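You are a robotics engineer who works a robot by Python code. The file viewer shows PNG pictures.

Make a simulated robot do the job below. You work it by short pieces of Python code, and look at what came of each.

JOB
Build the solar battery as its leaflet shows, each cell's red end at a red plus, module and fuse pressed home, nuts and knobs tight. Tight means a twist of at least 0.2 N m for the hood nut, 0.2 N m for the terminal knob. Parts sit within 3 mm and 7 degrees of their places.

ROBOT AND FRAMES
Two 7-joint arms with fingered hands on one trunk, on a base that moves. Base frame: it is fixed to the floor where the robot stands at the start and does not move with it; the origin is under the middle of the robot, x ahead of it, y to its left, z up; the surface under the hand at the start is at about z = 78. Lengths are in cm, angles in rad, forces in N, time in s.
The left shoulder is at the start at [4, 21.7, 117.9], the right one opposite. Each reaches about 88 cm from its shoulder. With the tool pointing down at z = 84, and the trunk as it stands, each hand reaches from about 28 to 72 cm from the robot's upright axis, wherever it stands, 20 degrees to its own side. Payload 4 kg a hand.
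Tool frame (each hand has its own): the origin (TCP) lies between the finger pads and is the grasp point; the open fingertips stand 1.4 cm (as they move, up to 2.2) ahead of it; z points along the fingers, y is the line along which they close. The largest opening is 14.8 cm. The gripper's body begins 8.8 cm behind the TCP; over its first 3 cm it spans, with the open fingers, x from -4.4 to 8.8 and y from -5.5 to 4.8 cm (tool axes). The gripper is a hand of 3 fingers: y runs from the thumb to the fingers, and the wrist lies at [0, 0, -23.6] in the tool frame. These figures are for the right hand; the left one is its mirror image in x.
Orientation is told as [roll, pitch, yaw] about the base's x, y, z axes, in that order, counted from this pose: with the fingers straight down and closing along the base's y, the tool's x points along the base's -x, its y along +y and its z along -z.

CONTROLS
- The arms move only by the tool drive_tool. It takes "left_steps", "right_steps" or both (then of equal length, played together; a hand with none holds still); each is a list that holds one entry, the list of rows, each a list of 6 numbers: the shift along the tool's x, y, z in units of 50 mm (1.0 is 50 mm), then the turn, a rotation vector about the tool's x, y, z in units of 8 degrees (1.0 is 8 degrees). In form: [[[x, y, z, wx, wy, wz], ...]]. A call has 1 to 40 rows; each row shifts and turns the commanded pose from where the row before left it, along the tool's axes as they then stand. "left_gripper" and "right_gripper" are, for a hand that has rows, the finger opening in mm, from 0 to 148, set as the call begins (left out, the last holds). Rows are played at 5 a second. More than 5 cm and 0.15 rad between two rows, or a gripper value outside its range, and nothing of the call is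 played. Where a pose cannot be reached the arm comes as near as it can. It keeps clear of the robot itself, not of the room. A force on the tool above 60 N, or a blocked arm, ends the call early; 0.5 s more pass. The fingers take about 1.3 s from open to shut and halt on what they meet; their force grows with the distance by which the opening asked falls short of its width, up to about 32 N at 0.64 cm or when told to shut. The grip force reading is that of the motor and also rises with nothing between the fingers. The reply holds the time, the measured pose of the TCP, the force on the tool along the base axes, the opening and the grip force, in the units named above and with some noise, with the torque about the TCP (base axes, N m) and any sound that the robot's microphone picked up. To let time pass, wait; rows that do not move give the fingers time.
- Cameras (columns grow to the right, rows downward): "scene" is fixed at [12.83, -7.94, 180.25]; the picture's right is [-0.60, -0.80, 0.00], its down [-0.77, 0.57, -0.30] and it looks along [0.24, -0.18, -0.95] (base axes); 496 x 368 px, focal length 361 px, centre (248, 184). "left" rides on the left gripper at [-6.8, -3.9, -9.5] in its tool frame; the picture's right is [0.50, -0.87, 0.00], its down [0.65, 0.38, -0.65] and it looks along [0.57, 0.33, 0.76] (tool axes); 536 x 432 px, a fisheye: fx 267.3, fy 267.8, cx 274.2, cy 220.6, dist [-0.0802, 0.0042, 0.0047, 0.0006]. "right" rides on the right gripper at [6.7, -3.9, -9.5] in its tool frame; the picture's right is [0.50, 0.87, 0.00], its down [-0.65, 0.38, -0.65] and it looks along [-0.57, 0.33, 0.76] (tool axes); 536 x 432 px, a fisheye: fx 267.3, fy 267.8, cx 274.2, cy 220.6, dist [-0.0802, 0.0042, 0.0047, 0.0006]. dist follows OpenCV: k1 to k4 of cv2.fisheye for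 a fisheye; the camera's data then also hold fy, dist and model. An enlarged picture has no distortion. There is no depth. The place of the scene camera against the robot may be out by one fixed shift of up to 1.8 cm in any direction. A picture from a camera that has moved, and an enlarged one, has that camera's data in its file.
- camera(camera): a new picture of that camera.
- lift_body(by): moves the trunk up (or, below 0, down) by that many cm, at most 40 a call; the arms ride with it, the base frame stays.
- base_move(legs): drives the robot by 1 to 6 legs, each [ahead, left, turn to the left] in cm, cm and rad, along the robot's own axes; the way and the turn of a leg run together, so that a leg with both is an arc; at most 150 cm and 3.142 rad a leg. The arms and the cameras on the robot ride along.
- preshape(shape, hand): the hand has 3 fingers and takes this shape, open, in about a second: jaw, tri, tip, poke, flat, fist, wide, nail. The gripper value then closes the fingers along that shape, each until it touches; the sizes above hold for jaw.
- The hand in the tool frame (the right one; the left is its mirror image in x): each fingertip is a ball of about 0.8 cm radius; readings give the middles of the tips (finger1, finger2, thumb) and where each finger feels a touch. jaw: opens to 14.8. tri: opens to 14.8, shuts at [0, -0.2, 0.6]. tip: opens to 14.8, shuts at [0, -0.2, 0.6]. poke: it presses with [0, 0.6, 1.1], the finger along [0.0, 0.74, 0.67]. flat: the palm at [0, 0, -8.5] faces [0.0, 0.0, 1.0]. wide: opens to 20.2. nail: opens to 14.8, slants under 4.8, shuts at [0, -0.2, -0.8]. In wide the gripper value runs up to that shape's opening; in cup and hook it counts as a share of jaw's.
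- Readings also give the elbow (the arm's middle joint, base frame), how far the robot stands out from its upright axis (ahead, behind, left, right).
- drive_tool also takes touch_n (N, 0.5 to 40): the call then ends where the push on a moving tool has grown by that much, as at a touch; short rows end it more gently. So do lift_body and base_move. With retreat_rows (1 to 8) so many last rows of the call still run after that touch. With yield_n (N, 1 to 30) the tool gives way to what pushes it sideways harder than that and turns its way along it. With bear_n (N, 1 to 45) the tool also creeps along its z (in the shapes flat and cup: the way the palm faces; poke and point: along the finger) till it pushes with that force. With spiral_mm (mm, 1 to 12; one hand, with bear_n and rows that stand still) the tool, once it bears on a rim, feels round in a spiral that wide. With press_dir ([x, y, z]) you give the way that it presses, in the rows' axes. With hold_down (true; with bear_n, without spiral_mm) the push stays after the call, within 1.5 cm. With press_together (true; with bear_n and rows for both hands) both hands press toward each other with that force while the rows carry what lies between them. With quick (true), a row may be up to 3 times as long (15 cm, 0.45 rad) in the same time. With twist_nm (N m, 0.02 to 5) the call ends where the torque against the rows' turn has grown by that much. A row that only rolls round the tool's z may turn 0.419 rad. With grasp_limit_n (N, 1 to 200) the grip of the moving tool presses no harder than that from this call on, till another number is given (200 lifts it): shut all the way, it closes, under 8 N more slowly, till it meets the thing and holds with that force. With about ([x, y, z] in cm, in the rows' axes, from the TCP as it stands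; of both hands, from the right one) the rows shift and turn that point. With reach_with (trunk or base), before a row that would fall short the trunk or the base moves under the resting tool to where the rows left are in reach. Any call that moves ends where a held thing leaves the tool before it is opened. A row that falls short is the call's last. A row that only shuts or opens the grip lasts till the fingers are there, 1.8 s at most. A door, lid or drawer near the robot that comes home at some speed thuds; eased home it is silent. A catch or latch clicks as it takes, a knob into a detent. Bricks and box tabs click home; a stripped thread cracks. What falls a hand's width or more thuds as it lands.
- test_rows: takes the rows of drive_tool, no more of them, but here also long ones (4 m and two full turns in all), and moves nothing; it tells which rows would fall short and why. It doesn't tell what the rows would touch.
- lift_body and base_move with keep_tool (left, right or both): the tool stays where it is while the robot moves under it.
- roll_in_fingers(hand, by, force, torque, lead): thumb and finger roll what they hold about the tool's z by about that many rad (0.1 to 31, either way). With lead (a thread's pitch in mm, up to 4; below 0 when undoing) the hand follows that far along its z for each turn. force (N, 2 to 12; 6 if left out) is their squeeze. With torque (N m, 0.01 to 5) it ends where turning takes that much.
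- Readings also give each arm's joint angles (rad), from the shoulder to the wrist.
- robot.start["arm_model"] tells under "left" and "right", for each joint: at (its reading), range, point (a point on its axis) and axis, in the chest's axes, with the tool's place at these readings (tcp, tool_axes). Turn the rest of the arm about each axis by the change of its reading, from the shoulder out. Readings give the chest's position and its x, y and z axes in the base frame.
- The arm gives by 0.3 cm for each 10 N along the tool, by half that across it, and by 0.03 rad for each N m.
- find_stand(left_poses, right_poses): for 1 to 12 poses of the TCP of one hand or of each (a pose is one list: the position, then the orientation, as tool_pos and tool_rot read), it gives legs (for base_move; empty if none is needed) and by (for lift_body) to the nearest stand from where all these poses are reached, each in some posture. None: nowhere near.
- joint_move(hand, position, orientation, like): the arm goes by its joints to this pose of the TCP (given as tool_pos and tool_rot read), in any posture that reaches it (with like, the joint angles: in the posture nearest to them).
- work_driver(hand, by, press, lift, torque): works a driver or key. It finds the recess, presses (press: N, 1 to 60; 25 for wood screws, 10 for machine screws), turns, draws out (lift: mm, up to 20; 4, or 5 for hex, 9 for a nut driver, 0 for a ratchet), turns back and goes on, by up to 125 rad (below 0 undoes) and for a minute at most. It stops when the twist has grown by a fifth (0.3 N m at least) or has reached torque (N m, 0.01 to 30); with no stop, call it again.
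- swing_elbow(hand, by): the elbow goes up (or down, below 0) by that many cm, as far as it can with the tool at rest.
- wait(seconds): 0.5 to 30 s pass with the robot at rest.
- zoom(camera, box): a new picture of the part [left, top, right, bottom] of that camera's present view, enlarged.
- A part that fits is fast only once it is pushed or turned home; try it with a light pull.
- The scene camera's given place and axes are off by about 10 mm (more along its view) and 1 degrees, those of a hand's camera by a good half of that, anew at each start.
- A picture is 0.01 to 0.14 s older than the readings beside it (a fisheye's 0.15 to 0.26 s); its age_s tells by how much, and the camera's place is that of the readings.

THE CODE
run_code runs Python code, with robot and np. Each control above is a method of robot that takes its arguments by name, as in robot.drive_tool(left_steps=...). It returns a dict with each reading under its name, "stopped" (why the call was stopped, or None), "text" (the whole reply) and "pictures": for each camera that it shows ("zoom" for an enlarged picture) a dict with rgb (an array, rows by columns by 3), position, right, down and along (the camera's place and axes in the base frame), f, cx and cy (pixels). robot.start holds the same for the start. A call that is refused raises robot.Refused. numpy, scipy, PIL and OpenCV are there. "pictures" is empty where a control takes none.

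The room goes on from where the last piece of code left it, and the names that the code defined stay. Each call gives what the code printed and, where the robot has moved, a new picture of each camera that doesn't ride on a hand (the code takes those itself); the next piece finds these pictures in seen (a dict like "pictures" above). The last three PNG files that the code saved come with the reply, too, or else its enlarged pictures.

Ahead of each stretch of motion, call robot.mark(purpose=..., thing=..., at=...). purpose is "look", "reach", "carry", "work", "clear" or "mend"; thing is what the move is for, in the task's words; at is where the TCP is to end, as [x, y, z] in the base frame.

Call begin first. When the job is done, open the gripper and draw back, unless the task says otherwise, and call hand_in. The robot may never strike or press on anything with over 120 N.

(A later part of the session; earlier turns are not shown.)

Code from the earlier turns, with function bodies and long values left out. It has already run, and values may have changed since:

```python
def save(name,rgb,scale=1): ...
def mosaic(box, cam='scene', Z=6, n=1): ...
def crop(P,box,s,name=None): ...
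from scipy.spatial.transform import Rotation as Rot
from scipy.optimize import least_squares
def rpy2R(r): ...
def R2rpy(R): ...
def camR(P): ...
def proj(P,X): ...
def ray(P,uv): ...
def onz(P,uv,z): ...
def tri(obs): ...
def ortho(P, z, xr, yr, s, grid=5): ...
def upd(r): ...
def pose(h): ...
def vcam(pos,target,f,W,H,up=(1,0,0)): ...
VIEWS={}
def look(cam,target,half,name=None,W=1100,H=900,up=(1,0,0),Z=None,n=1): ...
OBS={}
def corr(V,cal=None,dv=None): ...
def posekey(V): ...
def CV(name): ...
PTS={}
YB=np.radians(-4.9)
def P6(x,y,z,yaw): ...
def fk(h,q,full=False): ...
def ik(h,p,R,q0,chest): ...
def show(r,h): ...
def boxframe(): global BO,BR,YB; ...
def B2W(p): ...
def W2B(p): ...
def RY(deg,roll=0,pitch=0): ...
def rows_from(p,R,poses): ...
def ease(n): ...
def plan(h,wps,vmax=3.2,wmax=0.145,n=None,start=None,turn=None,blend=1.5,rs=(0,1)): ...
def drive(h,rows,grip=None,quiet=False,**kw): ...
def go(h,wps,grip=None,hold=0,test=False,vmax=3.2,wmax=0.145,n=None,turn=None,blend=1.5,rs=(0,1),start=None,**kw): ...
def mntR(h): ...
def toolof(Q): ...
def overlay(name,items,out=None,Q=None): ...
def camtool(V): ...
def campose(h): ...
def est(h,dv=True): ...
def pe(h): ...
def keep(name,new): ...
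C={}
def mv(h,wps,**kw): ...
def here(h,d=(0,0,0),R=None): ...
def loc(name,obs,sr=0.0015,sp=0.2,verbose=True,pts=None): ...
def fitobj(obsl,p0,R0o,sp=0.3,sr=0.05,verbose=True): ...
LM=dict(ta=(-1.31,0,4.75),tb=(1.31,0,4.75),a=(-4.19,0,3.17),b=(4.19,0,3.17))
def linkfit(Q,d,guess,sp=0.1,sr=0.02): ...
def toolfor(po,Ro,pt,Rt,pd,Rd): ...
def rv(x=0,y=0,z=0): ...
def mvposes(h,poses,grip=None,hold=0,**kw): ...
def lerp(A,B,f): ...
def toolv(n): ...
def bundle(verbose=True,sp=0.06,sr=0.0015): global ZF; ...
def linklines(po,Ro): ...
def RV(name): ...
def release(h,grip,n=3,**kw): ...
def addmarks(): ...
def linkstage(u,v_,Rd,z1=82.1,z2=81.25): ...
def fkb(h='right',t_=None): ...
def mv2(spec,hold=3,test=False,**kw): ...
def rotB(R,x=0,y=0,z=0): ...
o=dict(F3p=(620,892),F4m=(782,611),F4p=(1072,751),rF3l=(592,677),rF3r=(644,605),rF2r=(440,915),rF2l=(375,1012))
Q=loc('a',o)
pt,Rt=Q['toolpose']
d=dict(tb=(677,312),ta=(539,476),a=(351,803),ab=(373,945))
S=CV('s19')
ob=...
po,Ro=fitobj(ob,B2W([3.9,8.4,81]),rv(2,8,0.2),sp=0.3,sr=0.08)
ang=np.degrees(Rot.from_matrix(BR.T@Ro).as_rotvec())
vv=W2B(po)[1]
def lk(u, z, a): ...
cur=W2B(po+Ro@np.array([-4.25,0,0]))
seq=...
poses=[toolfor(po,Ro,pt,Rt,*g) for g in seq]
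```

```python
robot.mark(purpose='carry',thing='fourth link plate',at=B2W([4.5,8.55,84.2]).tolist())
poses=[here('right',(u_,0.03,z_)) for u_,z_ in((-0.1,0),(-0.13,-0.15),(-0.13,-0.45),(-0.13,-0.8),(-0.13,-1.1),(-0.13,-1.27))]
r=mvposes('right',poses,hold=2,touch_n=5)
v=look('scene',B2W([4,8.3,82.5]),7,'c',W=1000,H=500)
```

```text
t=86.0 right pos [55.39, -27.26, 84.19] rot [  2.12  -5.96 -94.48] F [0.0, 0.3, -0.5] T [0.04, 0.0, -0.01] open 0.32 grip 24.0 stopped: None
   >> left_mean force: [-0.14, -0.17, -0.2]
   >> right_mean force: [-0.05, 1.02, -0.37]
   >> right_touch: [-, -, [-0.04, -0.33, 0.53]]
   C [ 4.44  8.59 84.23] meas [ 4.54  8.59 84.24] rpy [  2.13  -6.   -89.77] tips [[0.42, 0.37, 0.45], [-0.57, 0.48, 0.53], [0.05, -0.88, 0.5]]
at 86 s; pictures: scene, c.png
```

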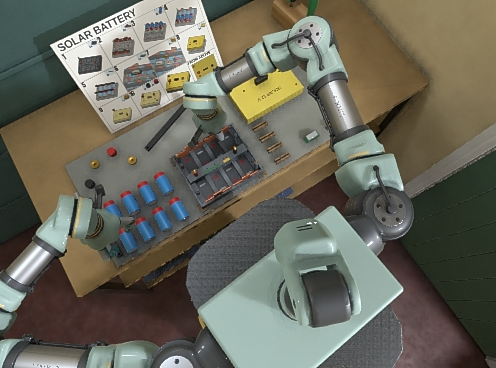

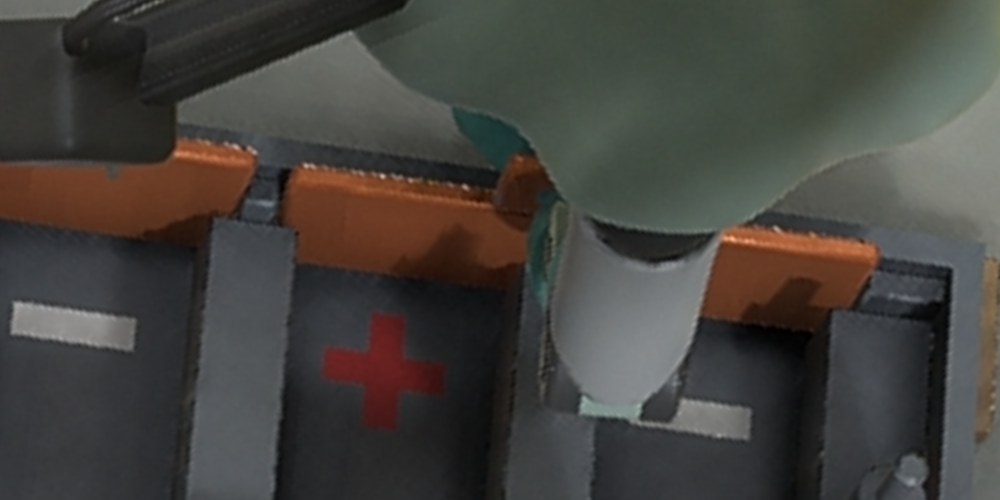

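```python
robot.mark(purpose='clear',thing='fourth link plate',at=B2W([28,6,93]).tolist())
release('right',16,n=2)
C['left']=toolv('l2');print(W2B(C['left'][0]))
tL=(B2W([-33.5,-5.75,84.2]),RY(0));tR=(B2W([28,6,93]),RY(270))
spec={'right':dict(wps=[B2W([4.5,8.6,88.3]),B2W([10,8,91]),tR],rs=(0.1,0.8)),'left':dict(wps=[tL],grip=46)}
robot.mark(purpose='reach',thing='first cell',at=B2W([-33.5,-5.75,82.1]).tolist())
r=mv2(spec)
v=look('left',B2W([-33.2,-5.75,82]),8,'l3',W=1200,H=1000,up=(0,0,1))
v=look('scene',B2W([0,0,81]),12.5,'s2',W=1200,H=1050)
```

```text
t=87.6 right pos [55.37, -27.23, 84.18] rot [  2.12  -5.96 -94.37] F [-0.4, 0.5, -0.2] T [0.0, -0.02, 0.0] open 1.53 grip 0.0 stopped: None
   >> left_mean force: [0.33, 0.07, 0.04]
   >> right_mean force: [0.04, -0.06, -0.14]
   C [ 4.44  8.59 84.23] meas [ 4.52  8.57 84.24] rpy [  2.13  -6.03 -89.7 ] tips [[1.23, 0.8, 0.57], [-1.32, 0.75, 0.61], [-0.01, -1.57, 0.64]]
[-33.407  -5.958  90.179]
t=91.4 right pos [50.8, -50.57, 92.88] rot [ -0.06  -0.06 -94.88] F [0.6, 1.2, -0.2] T [-0.01, 0.0, -0.01] open 1.53 grip 0.0 stopped: None
   C [28.  6. 93.] meas [27.96  5.95 92.94] rpy [ -0.09  -0.04 -90.18] tips [[1.23, 0.8, 0.57], [-1.32, 0.75, 0.61], [-0.01, -1.57, 0.64]] q [1.979, 1.065, -2.176, 1.819, -1.887, 1.531, -2.822]
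t=91.4 left pos [44.13, 11.76, 84.37] rot [ 0.29  0.17 -4.76] F [0.2, -0.1, 0.2] T [0.01, -0.04, 0.01] open 4.49 grip 0.0 stopped: None
   C [-33.5   -5.75  84.2 ] meas [-33.44  -5.84  84.32] rpy [0.27 0.12 0.01] tips [[-2.63, 1.5, 0.6], [2.66, 1.56, 0.6], [-0.04, -3.19, 0.58]] q [1.401, 0.932, -1.698, 2.15, -2.321, 1.695, -0.929]
   >> left_mean force: [0.12, -0.11, -0.32]
   >> right_mean force: [0.11, -0.04, 0.16]
at 91 s; pictures: scene, l3.png, s2.png
```

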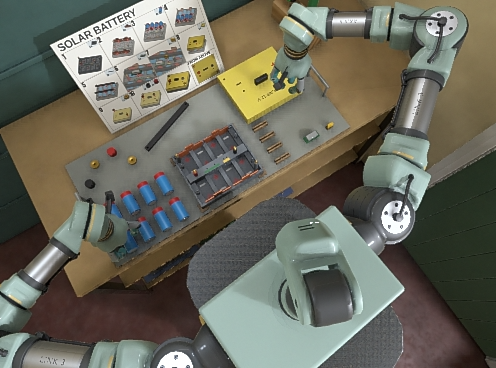

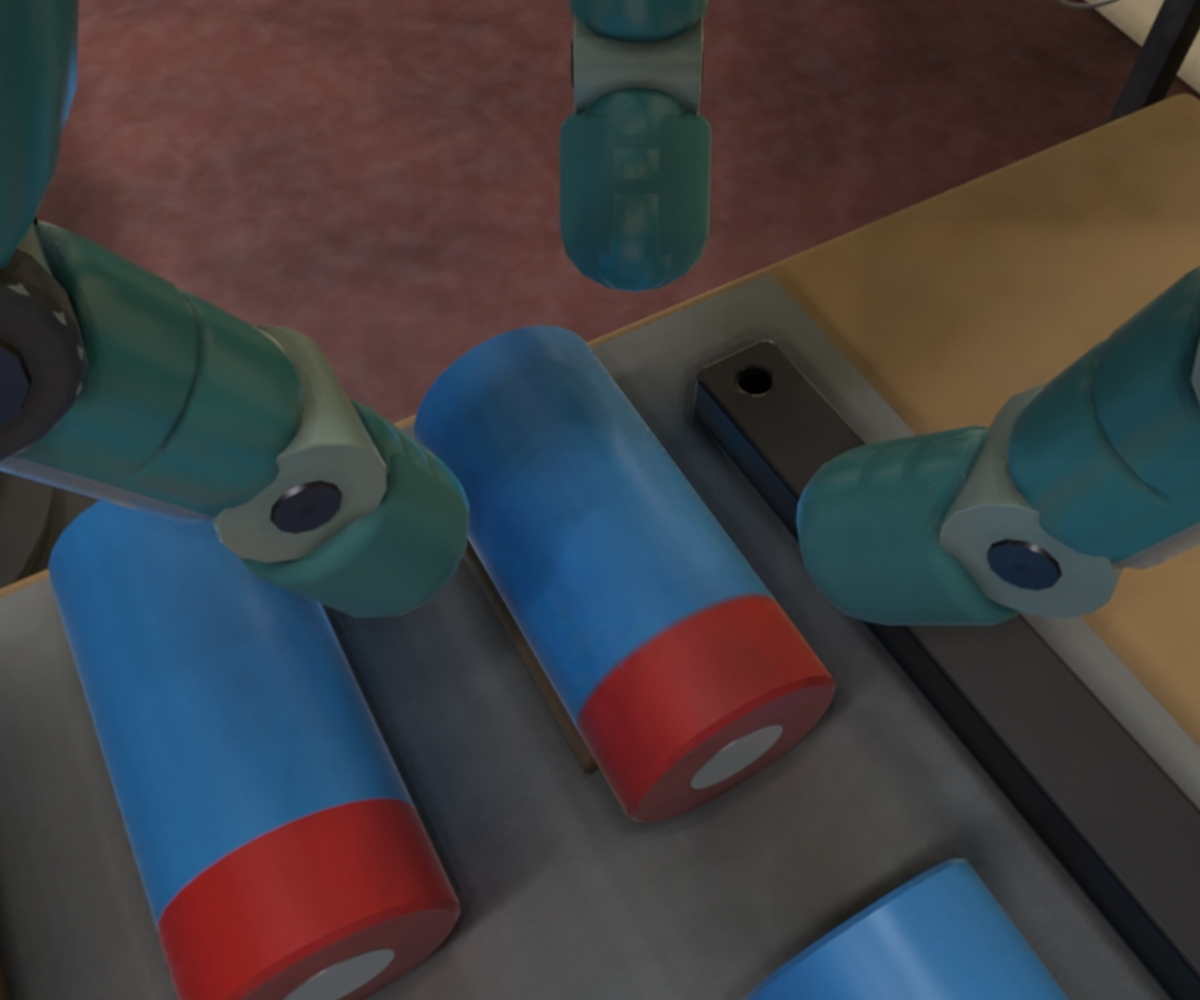

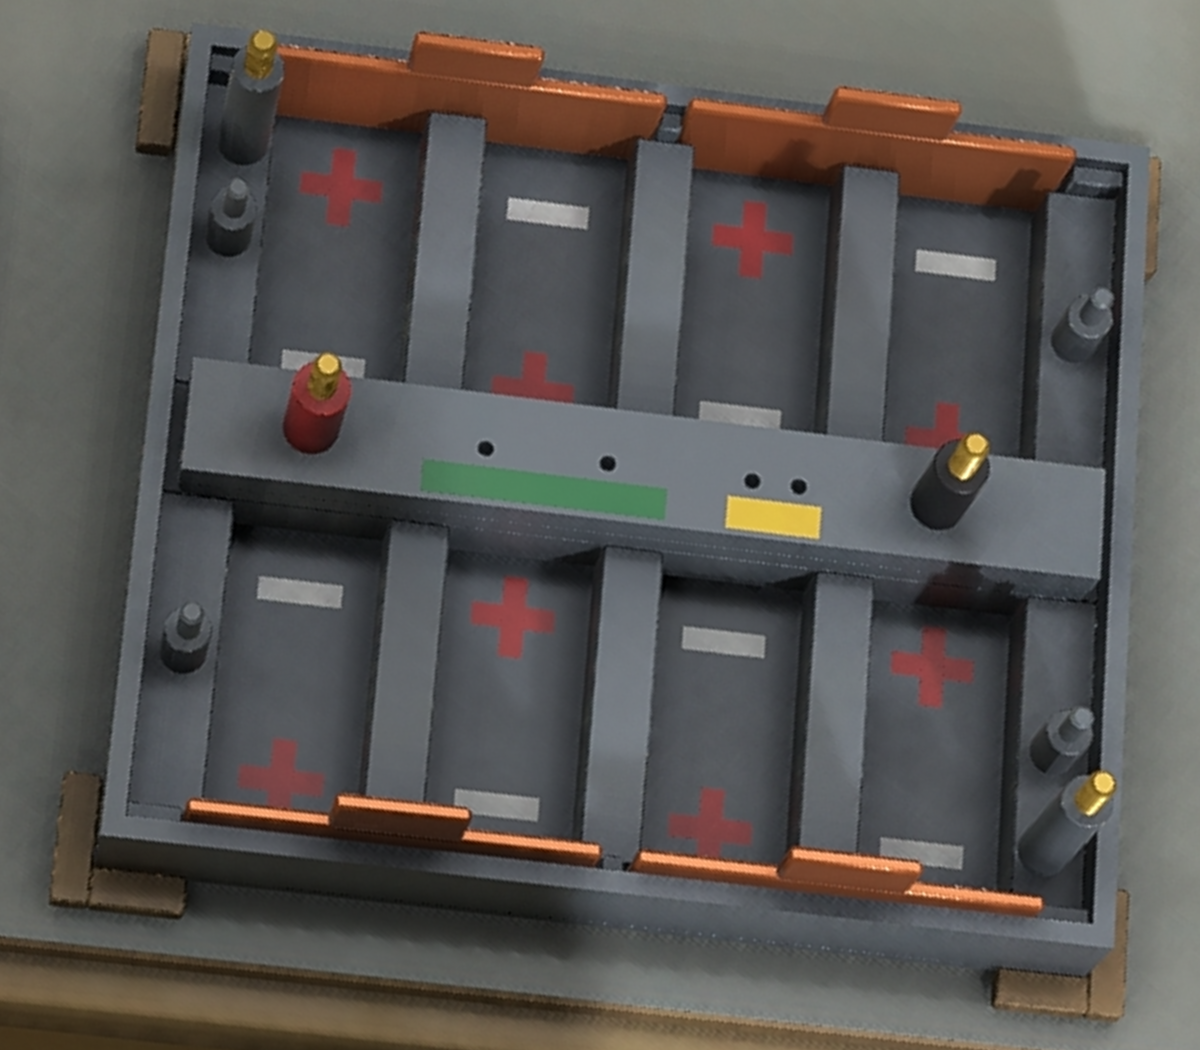

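```python
CR=1.6;CL=6.67
def celllines(Q,c,R,col=(0,255,0)):
    ax=R[:,1];out=[]
    th=np.linspace(0,2*np.pi,60)
    for s in(-1,1): out.append(('line',[c+ax*s*CL/2+CR*(np.cos(t)*R[:,0]+np.sin(t)*R[:,2]) for t in th],col))
    w=Q['position']-c;w=w-ax*(w@ax);d=np.linalg.norm(w);w/=d;n=np.cross(ax,w);ca=CR/d
    for s in(-1,1):
        o=CR*(ca*w+s*np.sqrt(1-ca**2)*n);out.append(('line',[c+o-ax*CL/2,c+o+ax*CL/2],col))
    return out
def cellfit(Q,c0,R0c,sil=(),rimP=(),rimM=(),discP=None,discM=None,sp=0.3,sr=0.03,fitR=False):
    """rimP/discP: end at +axis"""
    def parts(x):
        R=Rot.from_rotvec(R0c@np.array([x[3],0,x[4]])).as_matrix()@R0c;return c0+x[:3],R,CR+(x[5] if fitR else 0),CL+(x[6] if fitR else 0)
    def f(x):
        c,R,r_,l_=parts(x);ax=R[:,1];o=Q['position'];out=[]
        for uv in sil:
            d=ray(Q,uv)[0];n=np.cross(d,ax);n/=np.linalg.norm(n);out.append(abs((c-o)@n)-r_)
        for s,rim,disc in((1,rimP,discP),(-1,rimM,discM)):
            e=c+s*ax*l_/2;th=np.linspace(0,2*np.pi,720)
            if len(rim):
                cir=e+(r_-0.03)*(np.cos(th)[:,None]*R[:,0]+np.sin(th)[:,None]*R[:,2])
                for uv in rim:
                    d=ray(Q,uv)[0];dist=np.linalg.norm(np.cross(cir-o,d),axis=1);k=dist.argmin()
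                    t_=cir[(k+1)%719]-cir[k-1];n=np.cross(d,t_);n/=np.linalg.norm(n);out.append((cir[k]-o)@n)
            if disc is not None:
                out+=list((proj(Q,e)[0]-disc)*np.linalg.norm(e-o)/Q['f'])
        return np.r_[np.array(out)/0.025,x[:3]/sp,x[3:5]/sr,x[5:]/0.1]
    s=least_squares(f,np.zeros(7),loss='soft_l1',f_scale=2,diff_step=None)
    c,R,r_,l_=parts(s.x);print('cell res',np.round(s.fun[:-7]*0.025,2),'R,L',round(r_,3),round(l_,3));return c,R
def crep(c,R,Q=None):
    a=BR.T@R[:,1];a=a*np.sign(a[1]);s='cell at %s yaw %.2f pitch(far end up) %.2f'%(np.round(W2B(c),2),np.degrees(np.arctan2(-a[0],a[1])),np.degrees(np.arcsin(a[2])))
    if Q is not None and 'toolpose' in Q: s+=' in tool %s'%np.round(Q['toolpose'][1].T@(c-Q['toolpose'][0]),2)
    print(s)
for k in('cn1','cn2','cn3','cn4','cf4','barN','barF'):print(k,W2B(PTS[k]))
PTS['cn1n']=B2W([-32.77,-2.42,80.62]);PTS['cn2n']=B2W([-27.31,-2.42,80.62])
Q=loc('l3',dict(cn1n=(737,756),barN=(755,380),cn2n=(339,980)));pt,Rt=Q['toolpose']
c,R=cellfit(Q,B2W([-32.77,-5.75,80.62]),BR,sil=[(600,356),(700,506),(800,643),(480,555),(580,713),(620,795)],rimM=[(540,326),(480,342),(435,385)],discP=(737,756),fitR=True);crep(c,R,Q)
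T=camtool(VIEWS['l3'])
overlay('l3',celllines(Q,B2W([-32.77,-5.75,80.62]),BR)+celllines(Q,B2W([-27.31,-5.75,80.62]),BR)+[('ball',pt+Rt@t_,0.8) for t_ in VIEWS['l3']['tips']],'ov',Q)
```

```text
cn1 [-32.788  -2.381  80.792]
cn2 [-27.354  -2.396  80.656]
cn3 [-21.843  -2.444  80.527]
cn4 [-16.382  -2.418  80.567]
cf4 [-16.365   6.745  80.649]
barN [-36.762  -7.837  80.16 ]
barF [-37.262  10.636  80.142]
loc l3 d [-0.022 -0.109  0.159] [-0.001  0.003 -0.018] res {'cn1n': [-0.6, -0.1], 'barN': [0.7, -0.0], 'cn2n': [-0.4, 0.0]} 
  tool box [-33.31  -5.84  84.45] rpy [0.25 0.07 0.01]
cell res [ 0.05 -0.04 -0.01  0.05 -0.07  0.01 -0.01  0.01 -0.01  0.03 -0.01] R,L 1.533 6.669
cell at [-32.78  -5.76  80.66] yaw -0.01 pitch(far end up) -1.63 in tool [-0.09 -0.55  3.8 ]
at 91 s; pictures: ov.png
```

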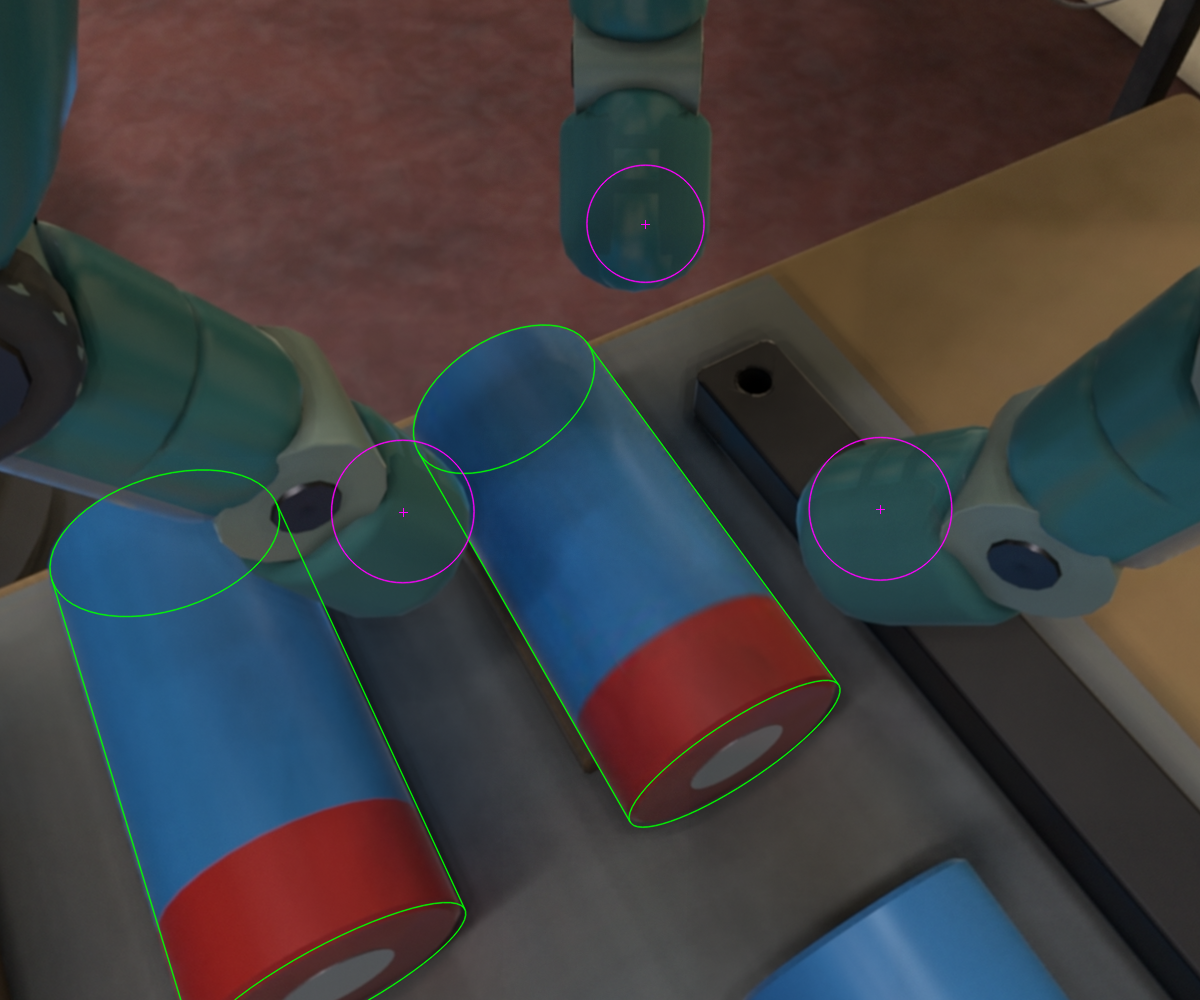

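```python
CR=1.57
C['left']=(pt,Rt)
r=mv('left',[(B2W([-33.41,-5.77,82.15]),RY(0))],vmax=0.7,touch_n=4,hold=1)
if not r['stopped']:
    r=release('left',0,n=4,grasp_limit_n=14)
v=look('left',B2W([-33.2,-5.75,81]),7,'a',W=1000,H=850,up=(0,0,1))
```

```text
t=93.0 left pos [44.3, 11.96, 82.07] rot [ 0.11 -0.17 -4.58] F [0.0, 0.3, -0.6] T [-0.01, 0.04, -0.02] open 4.49 grip 0.1 stopped: None
   C [-33.41  -5.77  82.15] meas [-33.75  -5.68  82.04] rpy [ 0.09 -0.21  0.06] tips [[-2.63, 1.5, 0.6], [2.66, 1.56, 0.6], [-0.04, -3.19, 0.58]]
t=94.7 left pos [44.39, 12.12, 82.3] rot [ 0.23 -0.17 -4.53] F [1.9, 4.6, 4.3] T [0.08, -0.01, 0.02] open 2.49 grip 0.0 stopped: None
   >> left_mean force: [0.65, 1.91, 1.49]
   >> left_touch: [[-1.21, 0.53, 1.1], [1.49, 0.51, 1.11], [0.01, -2.41, 0.88]]
   >> right_mean force: [0.12, 0.01, 0.17]
   C [-33.41  -5.77  82.15] meas [-33.9   -5.69  82.21] rpy [ 0.22 -0.22  0.21] tips [[-1.17, 1.05, 0.82], [1.49, 1.04, 0.72], [0.01, -2.91, 0.5]]
at 95 s; pictures: scene, a.png
```

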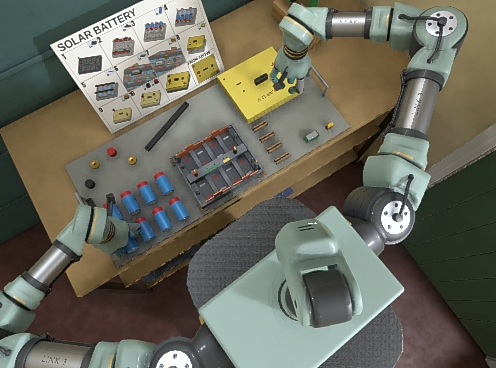

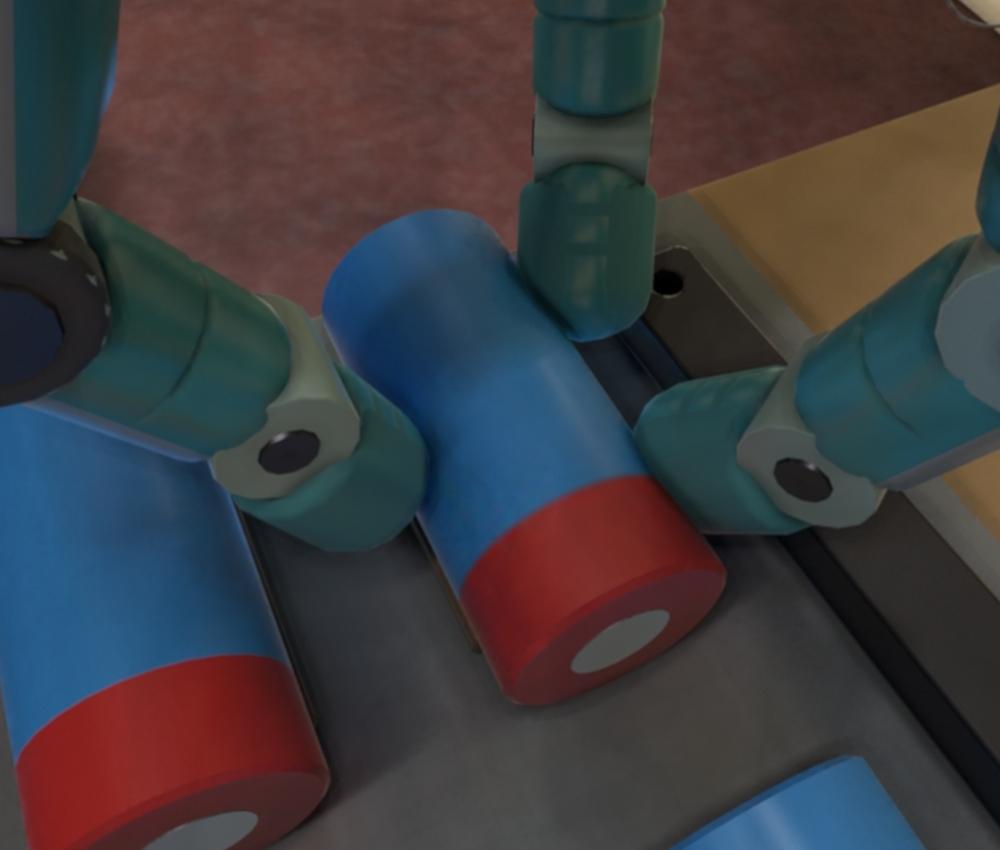

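```python
r=release('left',None,n=3)
print(r['text'])
```

```text
t=95.8 left pos [44.42, 12.18, 82.24] rot [ 0.29 -0.17 -4.53] F [1.6, 6.6, 3.3] T [0.11, -0.01, 0.01] open 1.97 grip 13.9 stopped: None
   >> left_mean force: [0.82, 6.07, 3.62]
   >> left_touch: [[-0.36, 0.6, 1.1], [0.42, 0.71, 1.1], [0.02, -2.4, 0.76]]
   >> right_mean force: [-0.17, 0.17, 0.23]
   C [-33.41  -5.77  82.15] meas [-33.93  -5.64  82.13] rpy [ 0.3  -0.19  0.18] tips [[-0.49, 0.84, 0.73], [0.53, 1.0, 0.69], [0.04, -2.95, 0.57]]
time_s: 95.8
left_tool_pos: [44.42, 12.18, 82.24]
left_tool_rot: [0.005, -0.003, -0.079]
left_force: [1.6, 6.6, 3.3]
left_mean force: [0.82, 6.07, 3.62]
left_wrist_torque: [0.11, -0.01, 0.01]
left_opening: 1.97
left_finger_force: 13.9
left_shape: jaw
left_fingertips: [[-0.49, 0.84, 0.73], [0.53, 1.0, 0.69], [0.04, -2.95, 0.57]]
left_touch: [[-0.36, 0.6, 1.1], [0.42, 0.71, 1.1], [0.02, -2.4, 0.76]]
left_joint angles: [1.356, 0.932, -1.71, 2.121, -2.353, 1.648, -0.925]
left_elbow: [31.91, 36.41, 112.21]
right_tool_pos: [50.85, -50.5, 92.87]
right_tool_rot: [-0.001, -0.001, -1.656]
right_force: [-0.7, -0.2, -0.1]
right_mean force: [-0.17, 0.17, 0.23]
right_wrist_torque: [-0.01, 0.01, -0.01]
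right_opening: 1.53
right_finger_force: 0.0
right_shape: jaw
right_fingertips: [[1.23, 0.8, 0.57], [-1.32, 0.75, 0.61], [-0.01, -1.57, 0.64]]
right_joint angles: [1.979, 1.063, -2.176, 1.82, -1.887, 1.531, -2.82]
right_elbow: [27.69, -65.2, 124.31]
left joints allow a turn about the tool's z of: [2.443, -4.363]
trunk travel left (down, up): [-34.8, 15.8]
robot x, y, heading: [4.0, -12.69, 0.009]
stands out: [51.1, 27.6, 56.0, 60.1]
chest position: [4.99, -12.74, 117.66]
chest axes: [[1.0, 0.0044, -0.0039], [-0.0044, 1.0, -0.0003], [0.0039, 0.0003, 1.0]]
at 96 s; pictures: scene
```

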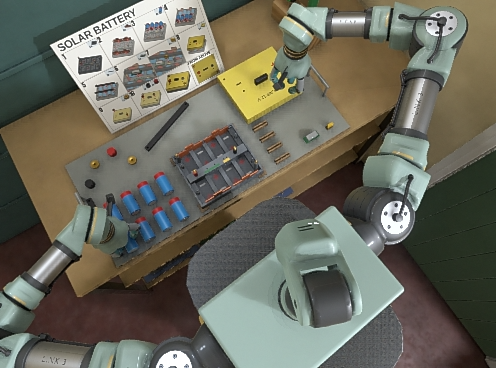

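```python
C['left']=(B2W([-33.7,-5.72,82.15]),RY(0))
tgt=(B2W([1.38,4.66,86.2]),RY(0))
robot.mark(purpose='carry',thing='first cell',at=B2W([1.38,4.66,82.6]).tolist())
r=mv('left',[B2W([-33.7,-5.72,84.5])],test=True) if False else None
r=mv('left',[B2W([-33.7,-5.72,87]),B2W([-27,-3,90.8]),B2W([-3,4.2,91]),B2W([1.38,4.66,89]),tgt],vmax=3.0,hold=3)
v=look('left',B2W([2.28,4.66,83]),7.5,'a',W=1200,H=1000,up=(0,0,1))
v=look('scene',B2W([2,4.66,83]),8,'c',W=900,H=700)
```

```text
t=101.1 left pos [51.59, -23.96, 86.32] rot [-0.17  0.06 -4.81] F [-0.2, -0.3, -1.4] T [0.02, 0.0, 0.03] open 1.97 grip 14.2 stopped: None
   >> left_mean force: [-0.43, -0.09, -1.64]
   >> left_touch: [-, -, [-0.01, -2.44, 0.82]]
   >> right_mean force: [0.17, 0.07, 0.01]
   C [ 1.38  4.66 86.2 ] meas [ 1.48  4.5  86.23] rpy [-0.21  0.02 -0.04] tips [[-0.49, 0.78, 0.7], [0.6, 0.83, 0.59], [0.04, -2.95, 0.57]]
at 101 s; pictures: scene, a.png, c.png
```

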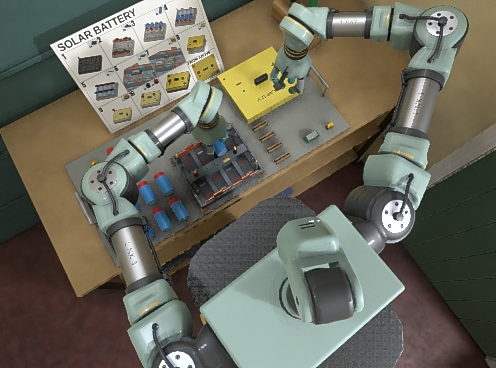

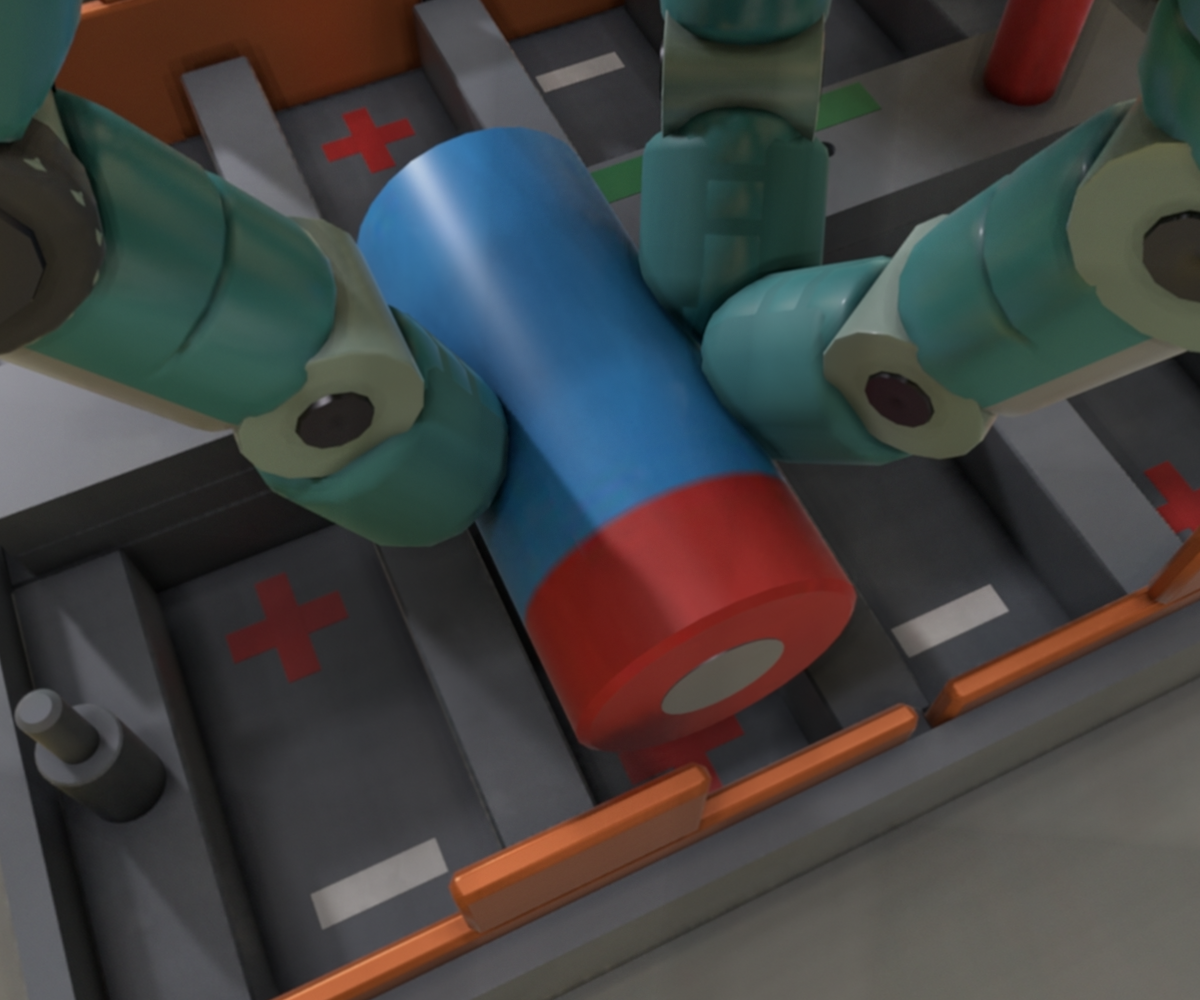

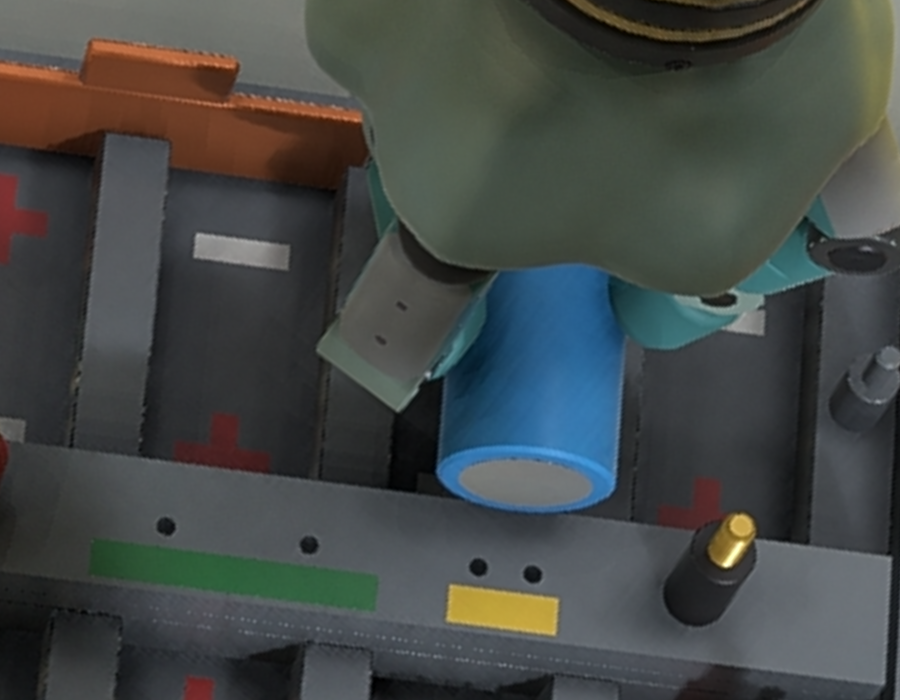

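```python
def cellfit(views,c0,R0c,sp=0.3,sr=0.03):
    """views: list of (Q, dict(sil,rimP,rimM,discP,discM)); P = end at +v"""
    def parts(x): return c0+x[:3],Rot.from_rotvec(R0c@np.array([x[3],0,x[4]])).as_matrix()@R0c
    def f(x):
        c,R=parts(x);ax=R[:,1];out=[]
        for Q,D in views:
            o=Q['position']
            for uv in D.get('sil',()):
                d=ray(Q,uv)[0];n=np.cross(d,ax);n/=np.linalg.norm(n);out.append(abs((c-o)@n)-CR)
            for s,rim,disc in((1,D.get('rimP',()),D.get('discP')),(-1,D.get('rimM',()),D.get('discM'))):
                e=c+s*ax*CL/2;th=np.linspace(0,2*np.pi,720)
                if len(rim):
                    cir=e-s*ax*0.04+(CR-0.02)*(np.cos(th)[:,None]*R[:,0]+np.sin(th)[:,None]*R[:,2])
                    for uv in rim:
                        d=ray(Q,uv)[0];dist=np.linalg.norm(np.cross(cir-o,d),axis=1);k=dist.argmin()
                        t_=cir[(k+1)%719]-cir[k-1];n=np.cross(d,t_);n/=np.linalg.norm(n);out.append(0.6*(cir[k]-o)@n)
                if disc is not None: out+=list((proj(Q,e)[0]-disc)*np.linalg.norm(e-o)/Q['f'])
        return np.r_[np.array(out)/0.025,x[:3]/sp,x[3:5]/sr]
    s=least_squares(f,np.zeros(5),loss='soft_l1',f_scale=2)
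    print('cell res',np.round(s.fun[:-5]*0.025,2));return parts(s.x)
keep('a','l4')
o=dict(F4p=(286,628),F4m=(379,883),F2m=(950,620),N3p=(369,140),N2m=(580,72),pFR=(38,709));OBS['l4']=o
Q=loc('l4',o);pt,Rt=Q['toolpose'];S=CV('c')
print('scene check',W2B(onz(S,[(166,526),(533,574)],82.6)))
DL=dict(discP=(723,677),sil=[(585,172),(630,245),(800,505),(835,565),(495,552),(545,668)],rimM=[(500,128),(430,152),(372,208)])
c,R=cellfit([(Q,DL)],B2W([2.3,4.6,84.6]),BR);crep(c,R,Q)
c,R=cellfit([(Q,DL),(S,dict(discM=(525,483),sil=[(622,380),(441,430)]))],B2W([2.3,4.6,84.6]),BR);crep(c,R,Q)
print('link top',W2B(onz(Q,[(908,712),(951,690)],82.62)))
```

```text
loc l4 d [0.005 0.184 0.158] [-0.007 -0.041  0.064] res {'F4p': [1.2, -1.6], 'F4m': [1.4, 2.1], 'F2m': [0.5, -1.1], 'N3p': [-1.0, -0.4], 'N2m': [-0.3, 1.9], 'pFR': [-1.5, -0.8]} 
  tool box [ 1.31  4.47 86.34] rpy [-0.25 -0.06  0.06]
scene check [[-3.463  0.011 82.6  ]
 [ 3.196 -0.001 82.6  ]]
cell res [-0.   -0.02  0.02 -0.01 -0.04  0.02  0.   -0.    0.02  0.   -0.  ]
cell at [ 2.61  4.35 84.55] yaw 0.39 pitch(far end up) -0.69 in tool [ 0.12 -1.29  1.8 ]
cell res [ 0.01 -0.01  0.02 -0.01 -0.04  0.02 -0.01 -0.02  0.02  0.   -0.    0.02 -0.01  0.01 -0.02]
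cell at [ 2.61  4.33 84.52] yaw 0.43 pitch(far end up) -0.72 in tool [ 0.15 -1.29  1.83]
link top [[ 0.338  8.403 82.62 ]
 [-0.269  8.386 82.62 ]]
at 101 s; pictures: none, as the robot has not moved
```

```python
def lower(h,d,zs,touch=4,hold=2,R=None):
    poses=[here(h,(d[0]*0.7,d[1]*0.7,0),R)]+[here(h,(d[0],d[1],z_),R) for z_ in zs]
    return mvposes(h,poses,hold=hold,touch_n=touch)
def ramp(D,step=0.5,first=(0,-0.1,-0.35)):
    z=[a for a in first if a>-D];a=z[-1]
    while a-step>-D+0.15: a-=step;z.append(a)
    return z+[-D]
C['left']=(pt,Rt)
r=lower('left',(-0.33,0.38),ramp(3.6))
v=look('left',B2W([2.28,4.66,82]),7.5,'a',W=900,H=750,up=(0,0,1))
```

```text
t=103.9 left pos [51.9, -23.69, 82.79] rot [-0.29 -0.06 -4.81] F [-0.2, 0.4, 0.8] T [0.0, 0.03, -0.04] open 1.98 grip 14.1 stopped: None
   >> left_mean force: [0.24, 0.09, 0.21]
   >> left_touch: [-, -, [0.0, -2.47, 0.8]]
   >> right_mean force: [0.11, -0.46, -0.03]
   C [ 0.98  4.85 82.74] meas [ 1.17  4.88 82.74] rpy [-0.21 -0.05 -0.1 ] tips [[-0.49, 0.78, 0.7], [0.6, 0.83, 0.59], [0.04, -2.95, 0.57]]
at 104 s; pictures: scene, a.png
```

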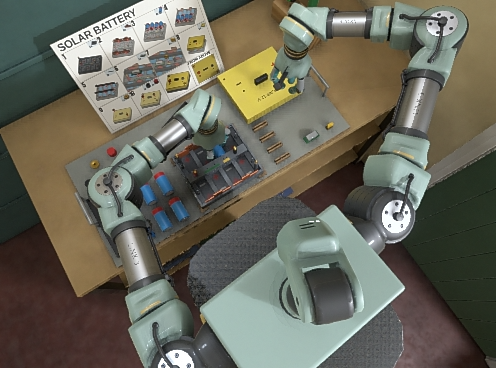

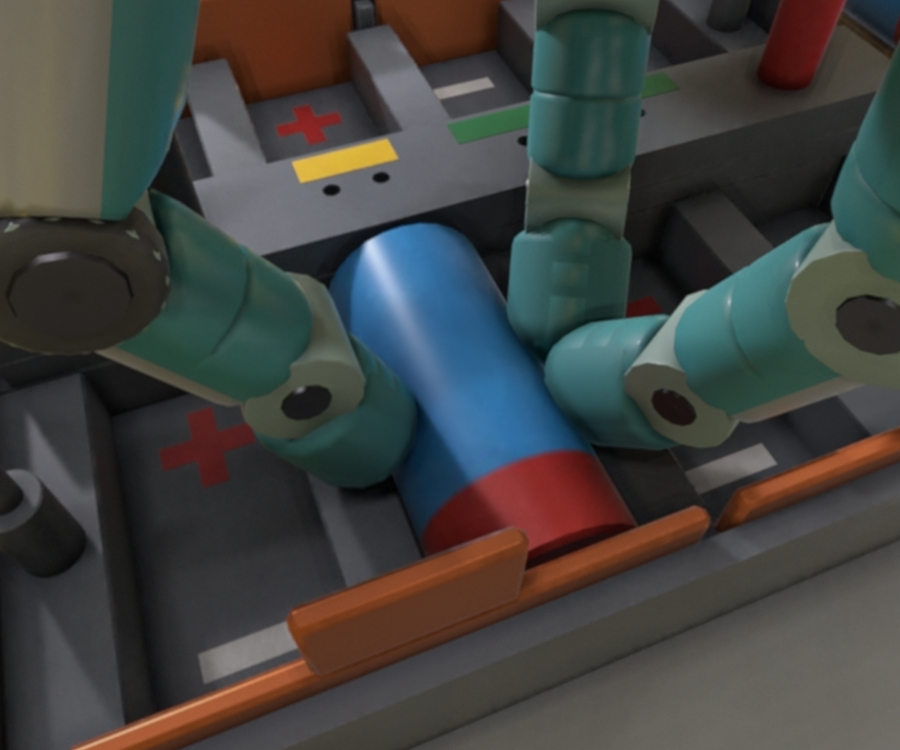

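```python
def cellrelease(side,op=36):
    # side: +1 if the thumb is at +u
    poses=[here('left',d_) for d_ in((0,0,0),(0.3*side,0,0.05),(0.45*side,0,0.3))]
    return mvposes('left',poses,grip=op)
robot.mark(purpose='clear',thing='first cell',at=B2W([1.4,4.8,89]).tolist())
cellrelease(1)
tgt=(B2W([-33.55,3.4,82.15]),RY(0))
robot.mark(purpose='reach',thing='second cell',at=tgt[0].tolist())
r=mv('left',[B2W([1.4,4.8,87]),B2W([-3,4.6,89.3]),B2W([-29,3.6,89.3]),B2W([-33.55,3.4,87]),(B2W([-33.55,3.4,84.0]),RY(0))],vmax=3.2,hold=3,grip=38)
v=look('left',B2W([-33.2,3.4,81.5]),8,'a',W=1000,H=850,up=(0,0,1))
```

```text
t=106.4 left pos [51.85, -24.01, 83.03] rot [-0.17  0.06 -4.58] F [-2.5, 0.1, 2.5] T [0.0, -0.02, 0.04] open 3.46 grip 0.1 stopped: None
   >> left_touch: [[-3.33, 1.65, 0.74], [3.42, 1.46, 0.69], [-0.02, -1.91, 0.96]]
   C [ 1.43  4.85 83.04] meas [ 1.52  4.86 83.03] rpy [-0.18  0.08  0.16] tips [[-2.29, 1.16, 0.7], [2.42, 1.27, 0.64], [0.0, -2.3, 0.54]]
t=110.5 left pos [53.54, 11.01, 83.77] rot [ 0.11 -0.06 -4.81] F [-0.1, -0.6, -0.1] T [-0.02, -0.02, 0.02] open 3.87 grip 0.0 stopped: None
   >> left_mean force: [0.08, -0.2, 0.03]
   >> right_mean force: [0.15, -0.29, 0.14]
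   C [-33.55   3.4   84.  ] meas [-33.49   3.54  83.75] rpy [ 0.08 -0.09 -0.07] tips [[-2.39, 1.4, 0.62], [2.42, 1.27, 0.64], [0.04, -2.58, 0.5]]
at 111 s; pictures: scene, a.png
```

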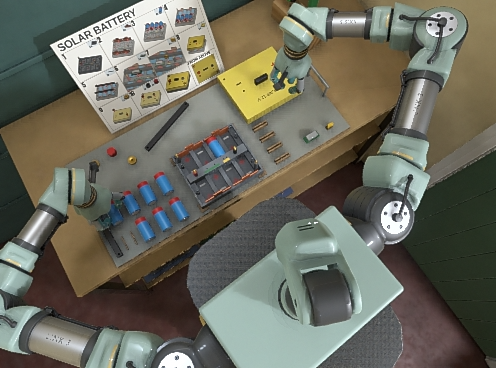

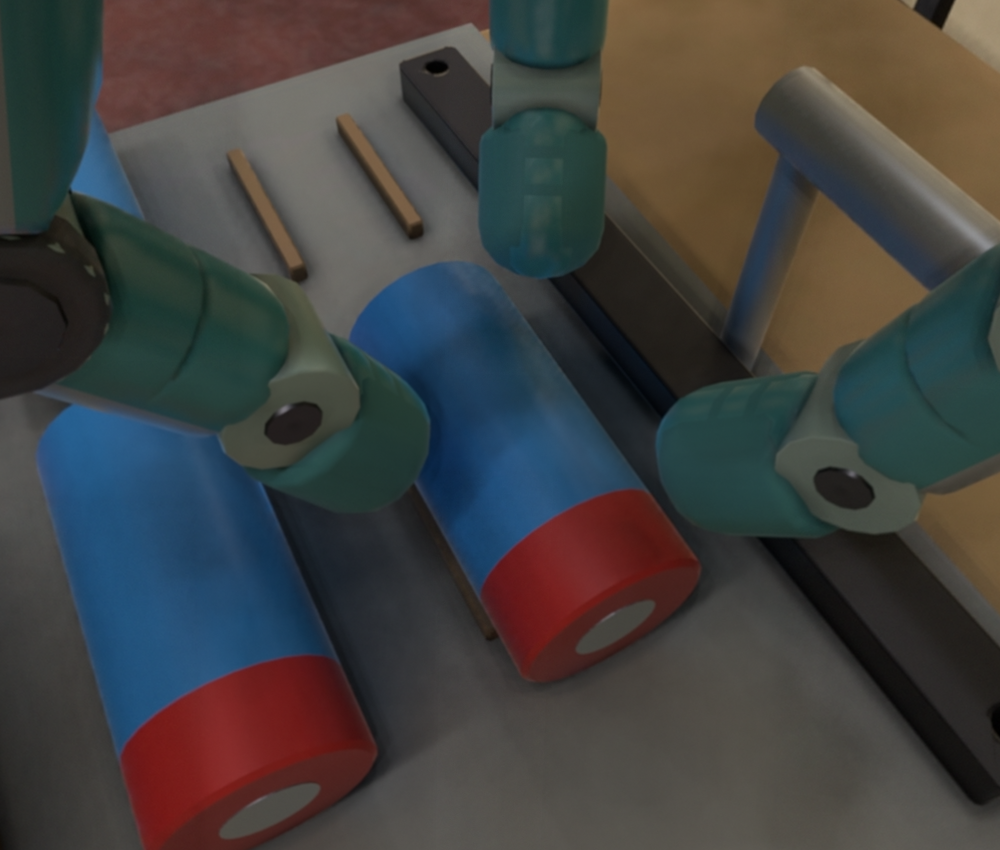

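```python
CU=[-32.77,-27.31,-21.85,-16.39]
for i,u in enumerate(CU,1):
    for row,(v0,v1) in(('f',(0.05,6.72)),('n',(-9.08,-2.42))):
        PTS['%s%dr'%(row,i)]=B2W([u,v1,80.62]);PTS['%s%dg'%(row,i)]=B2W([u,v0,80.62])
Q=loc('a',dict(f1r=(615,627),f2r=(270,811),barN=(436,67)));pt,Rt=Q['toolpose']
def blendC(h,pt,Rt,w=0.5):
    C[h]=(C[h][0]*(1-w)+pt*w,Rt if w>=0.99 else lerp(C[h],(pt,Rt),0.5)[1]);print('   chain now',np.round(W2B(C[h][0]),2))
blendC('left',pt,Rt)
def cellgrip(u,v_,yaw,z=82.1,op=48,off=0.85,lim=14):
    side=1 if yaw==0 else -1
    r=mv('left',[(B2W([u-side*off,v_,z]),RY(yaw))],vmax=0.6,touch_n=4,grip=op)
    if not r['stopped']: r=release('left',0,n=6,grasp_limit_n=lim)
    return r
r=cellgrip(-32.77,3.38,0)
```

```text
loc a d [-0.007 -0.156  0.223] [ 0.002  0.019 -0.013] res {'f1r': [-0.2, 0.5], 'f2r': [-0.1, -0.1], 'barN': [0.2, -0.4]} 
  tool box [-33.32   3.53  83.97] rpy [ 0.04 -0.11 -0.09]
   chain now [-33.44   3.46  83.99]
t=111.9 left pos [53.51, 11.25, 82.07] rot [ 0.11 -0.06 -4.81] F [-0.3, -0.3, -0.7] T [-0.01, 0.0, -0.03] open 4.72 grip 0.0 stopped: None
   C [-33.62   3.38  82.1 ] meas [-33.75   3.53  82.02] rpy [ 0.06 -0.09 -0.08] tips [[-2.72, 1.59, 0.61], [2.78, 1.63, 0.56], [0.01, -3.21, 0.56]]
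t=114.0 left pos [53.52, 11.5, 82.09] rot [ 0.23 -0.17 -4.7 ] F [0.6, 5.2, 3.9] T [0.11, 0.01, 0.04] open 2.18 grip 4.3 stopped: None
   >> left_mean force: [-0.05, 2.01, 1.74]
   >> left_touch: [[-1.27, 0.45, 1.06], [1.13, 0.51, 1.12], [-0.1, -2.46, 0.87]]
   >> right_mean force: [0.01, -0.03, -0.03]
   C [-33.62   3.38  82.1 ] meas [-33.9    3.45  82.14] rpy [ 0.17 -0.17  0.05] tips [[-1.27, 0.94, 0.76], [1.03, 1.07, 0.88], [-0.04, -2.96, 0.72]]
at 114 s; pictures: scene
```

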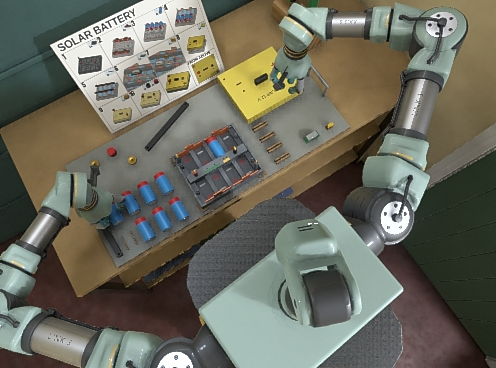

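```python
def carry(h,wps,pre=0,hold=3,test=False,grip=None,**kw):
    pk={k:kw.pop(k) for k in list(kw) if k in('vmax','wmax','turn','rs','blend','n')}
    rows=[[0]*6]*pre+plan(h,wps,start=C[h],**pk)+[[0]*6]*hold
    if test: print(len(rows),robot.test_rows(**{h+'_steps':[rows]})['text']);return
    r=drive(h,rows,grip,quiet=True,**kw);show(r,h)
    known=set(robot.start.keys())
    for l in r['text'].split('\n'):
        if l.split(':')[0] not in known and l.strip() and 'joints allow' not in l and not l.startswith('stopped') and not l.startswith('left' if h=='right' else 'right'): print('   >>',l)
    e=est(h,dv=False);C[h]=e if r['stopped'] else (np.array(wps[-1][0],float),wps[-1][1])
    print('   C',np.round(W2B(C[h][0]),2),'meas',np.round(W2B(e[0]),2),'rpy',np.round(np.degrees(R2rpy(e[1])-[0,0,YB]),2),'tips',r[h+'_fingertips'],'q',r[h+'_joint angles'])
    return r
tgt=(B2W([-1.03,4.72,86.3]),RY(180))
wps=[B2W([-33.6,3.4,87.3]),B2W([-27,3.8,91]),B2W([-5,4.6,91]),B2W([-1.03,4.72,89.3]),tgt]
carry('left',wps,turn=np.pi,rs=(0.1,0.9),test=True)
robot.mark(purpose='carry',thing='second cell',at=B2W([-1.03,4.72,82.8]).tolist())
r=carry('left',wps,pre=2,turn=np.pi,rs=(0.1,0.9))
v=look('left',B2W([-2.28,4.66,83]),7.5,'a',W=1100,H=950,up=(0,0,1))
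v=look('scene',B2W([-2,4.66,83]),8,'c',W=800,H=600)
```

```text
31 every row is in reach
left fingertips at the last pose, as now bent (base frame): [[50.6, -22.4, 85.3], [53.0, -22.6, 85.3], [52.3, -18.6, 85.5]]
t=120.7 left pos [52.06, -21.66, 86.39] rot [ -0.06   0.34 175.33] F [0.0, -0.2, -1.6] T [0.0, 0.02, 0.01] open 2.38 grip 14.3 stopped: None
   >> left_mean force: [-0.37, -0.28, -1.29]
   >> left_touch: [[-0.68, 0.34, 1.1], [0.38, 0.32, 1.18], [-0.02, -2.66, 0.81]]
   C [-1.03  4.72 86.3 ] meas [-0.79  4.73 86.29] rpy [ -0.08   0.33 180.04] tips [[-0.83, 0.58, 0.47], [0.54, 0.6, 0.65], [-0.04, -3.16, 0.62]] q [1.311, -0.017, -1.445, 1.415, -2.536, 2.03, 2.21]
at 121 s; pictures: scene, a.png, c.png
```

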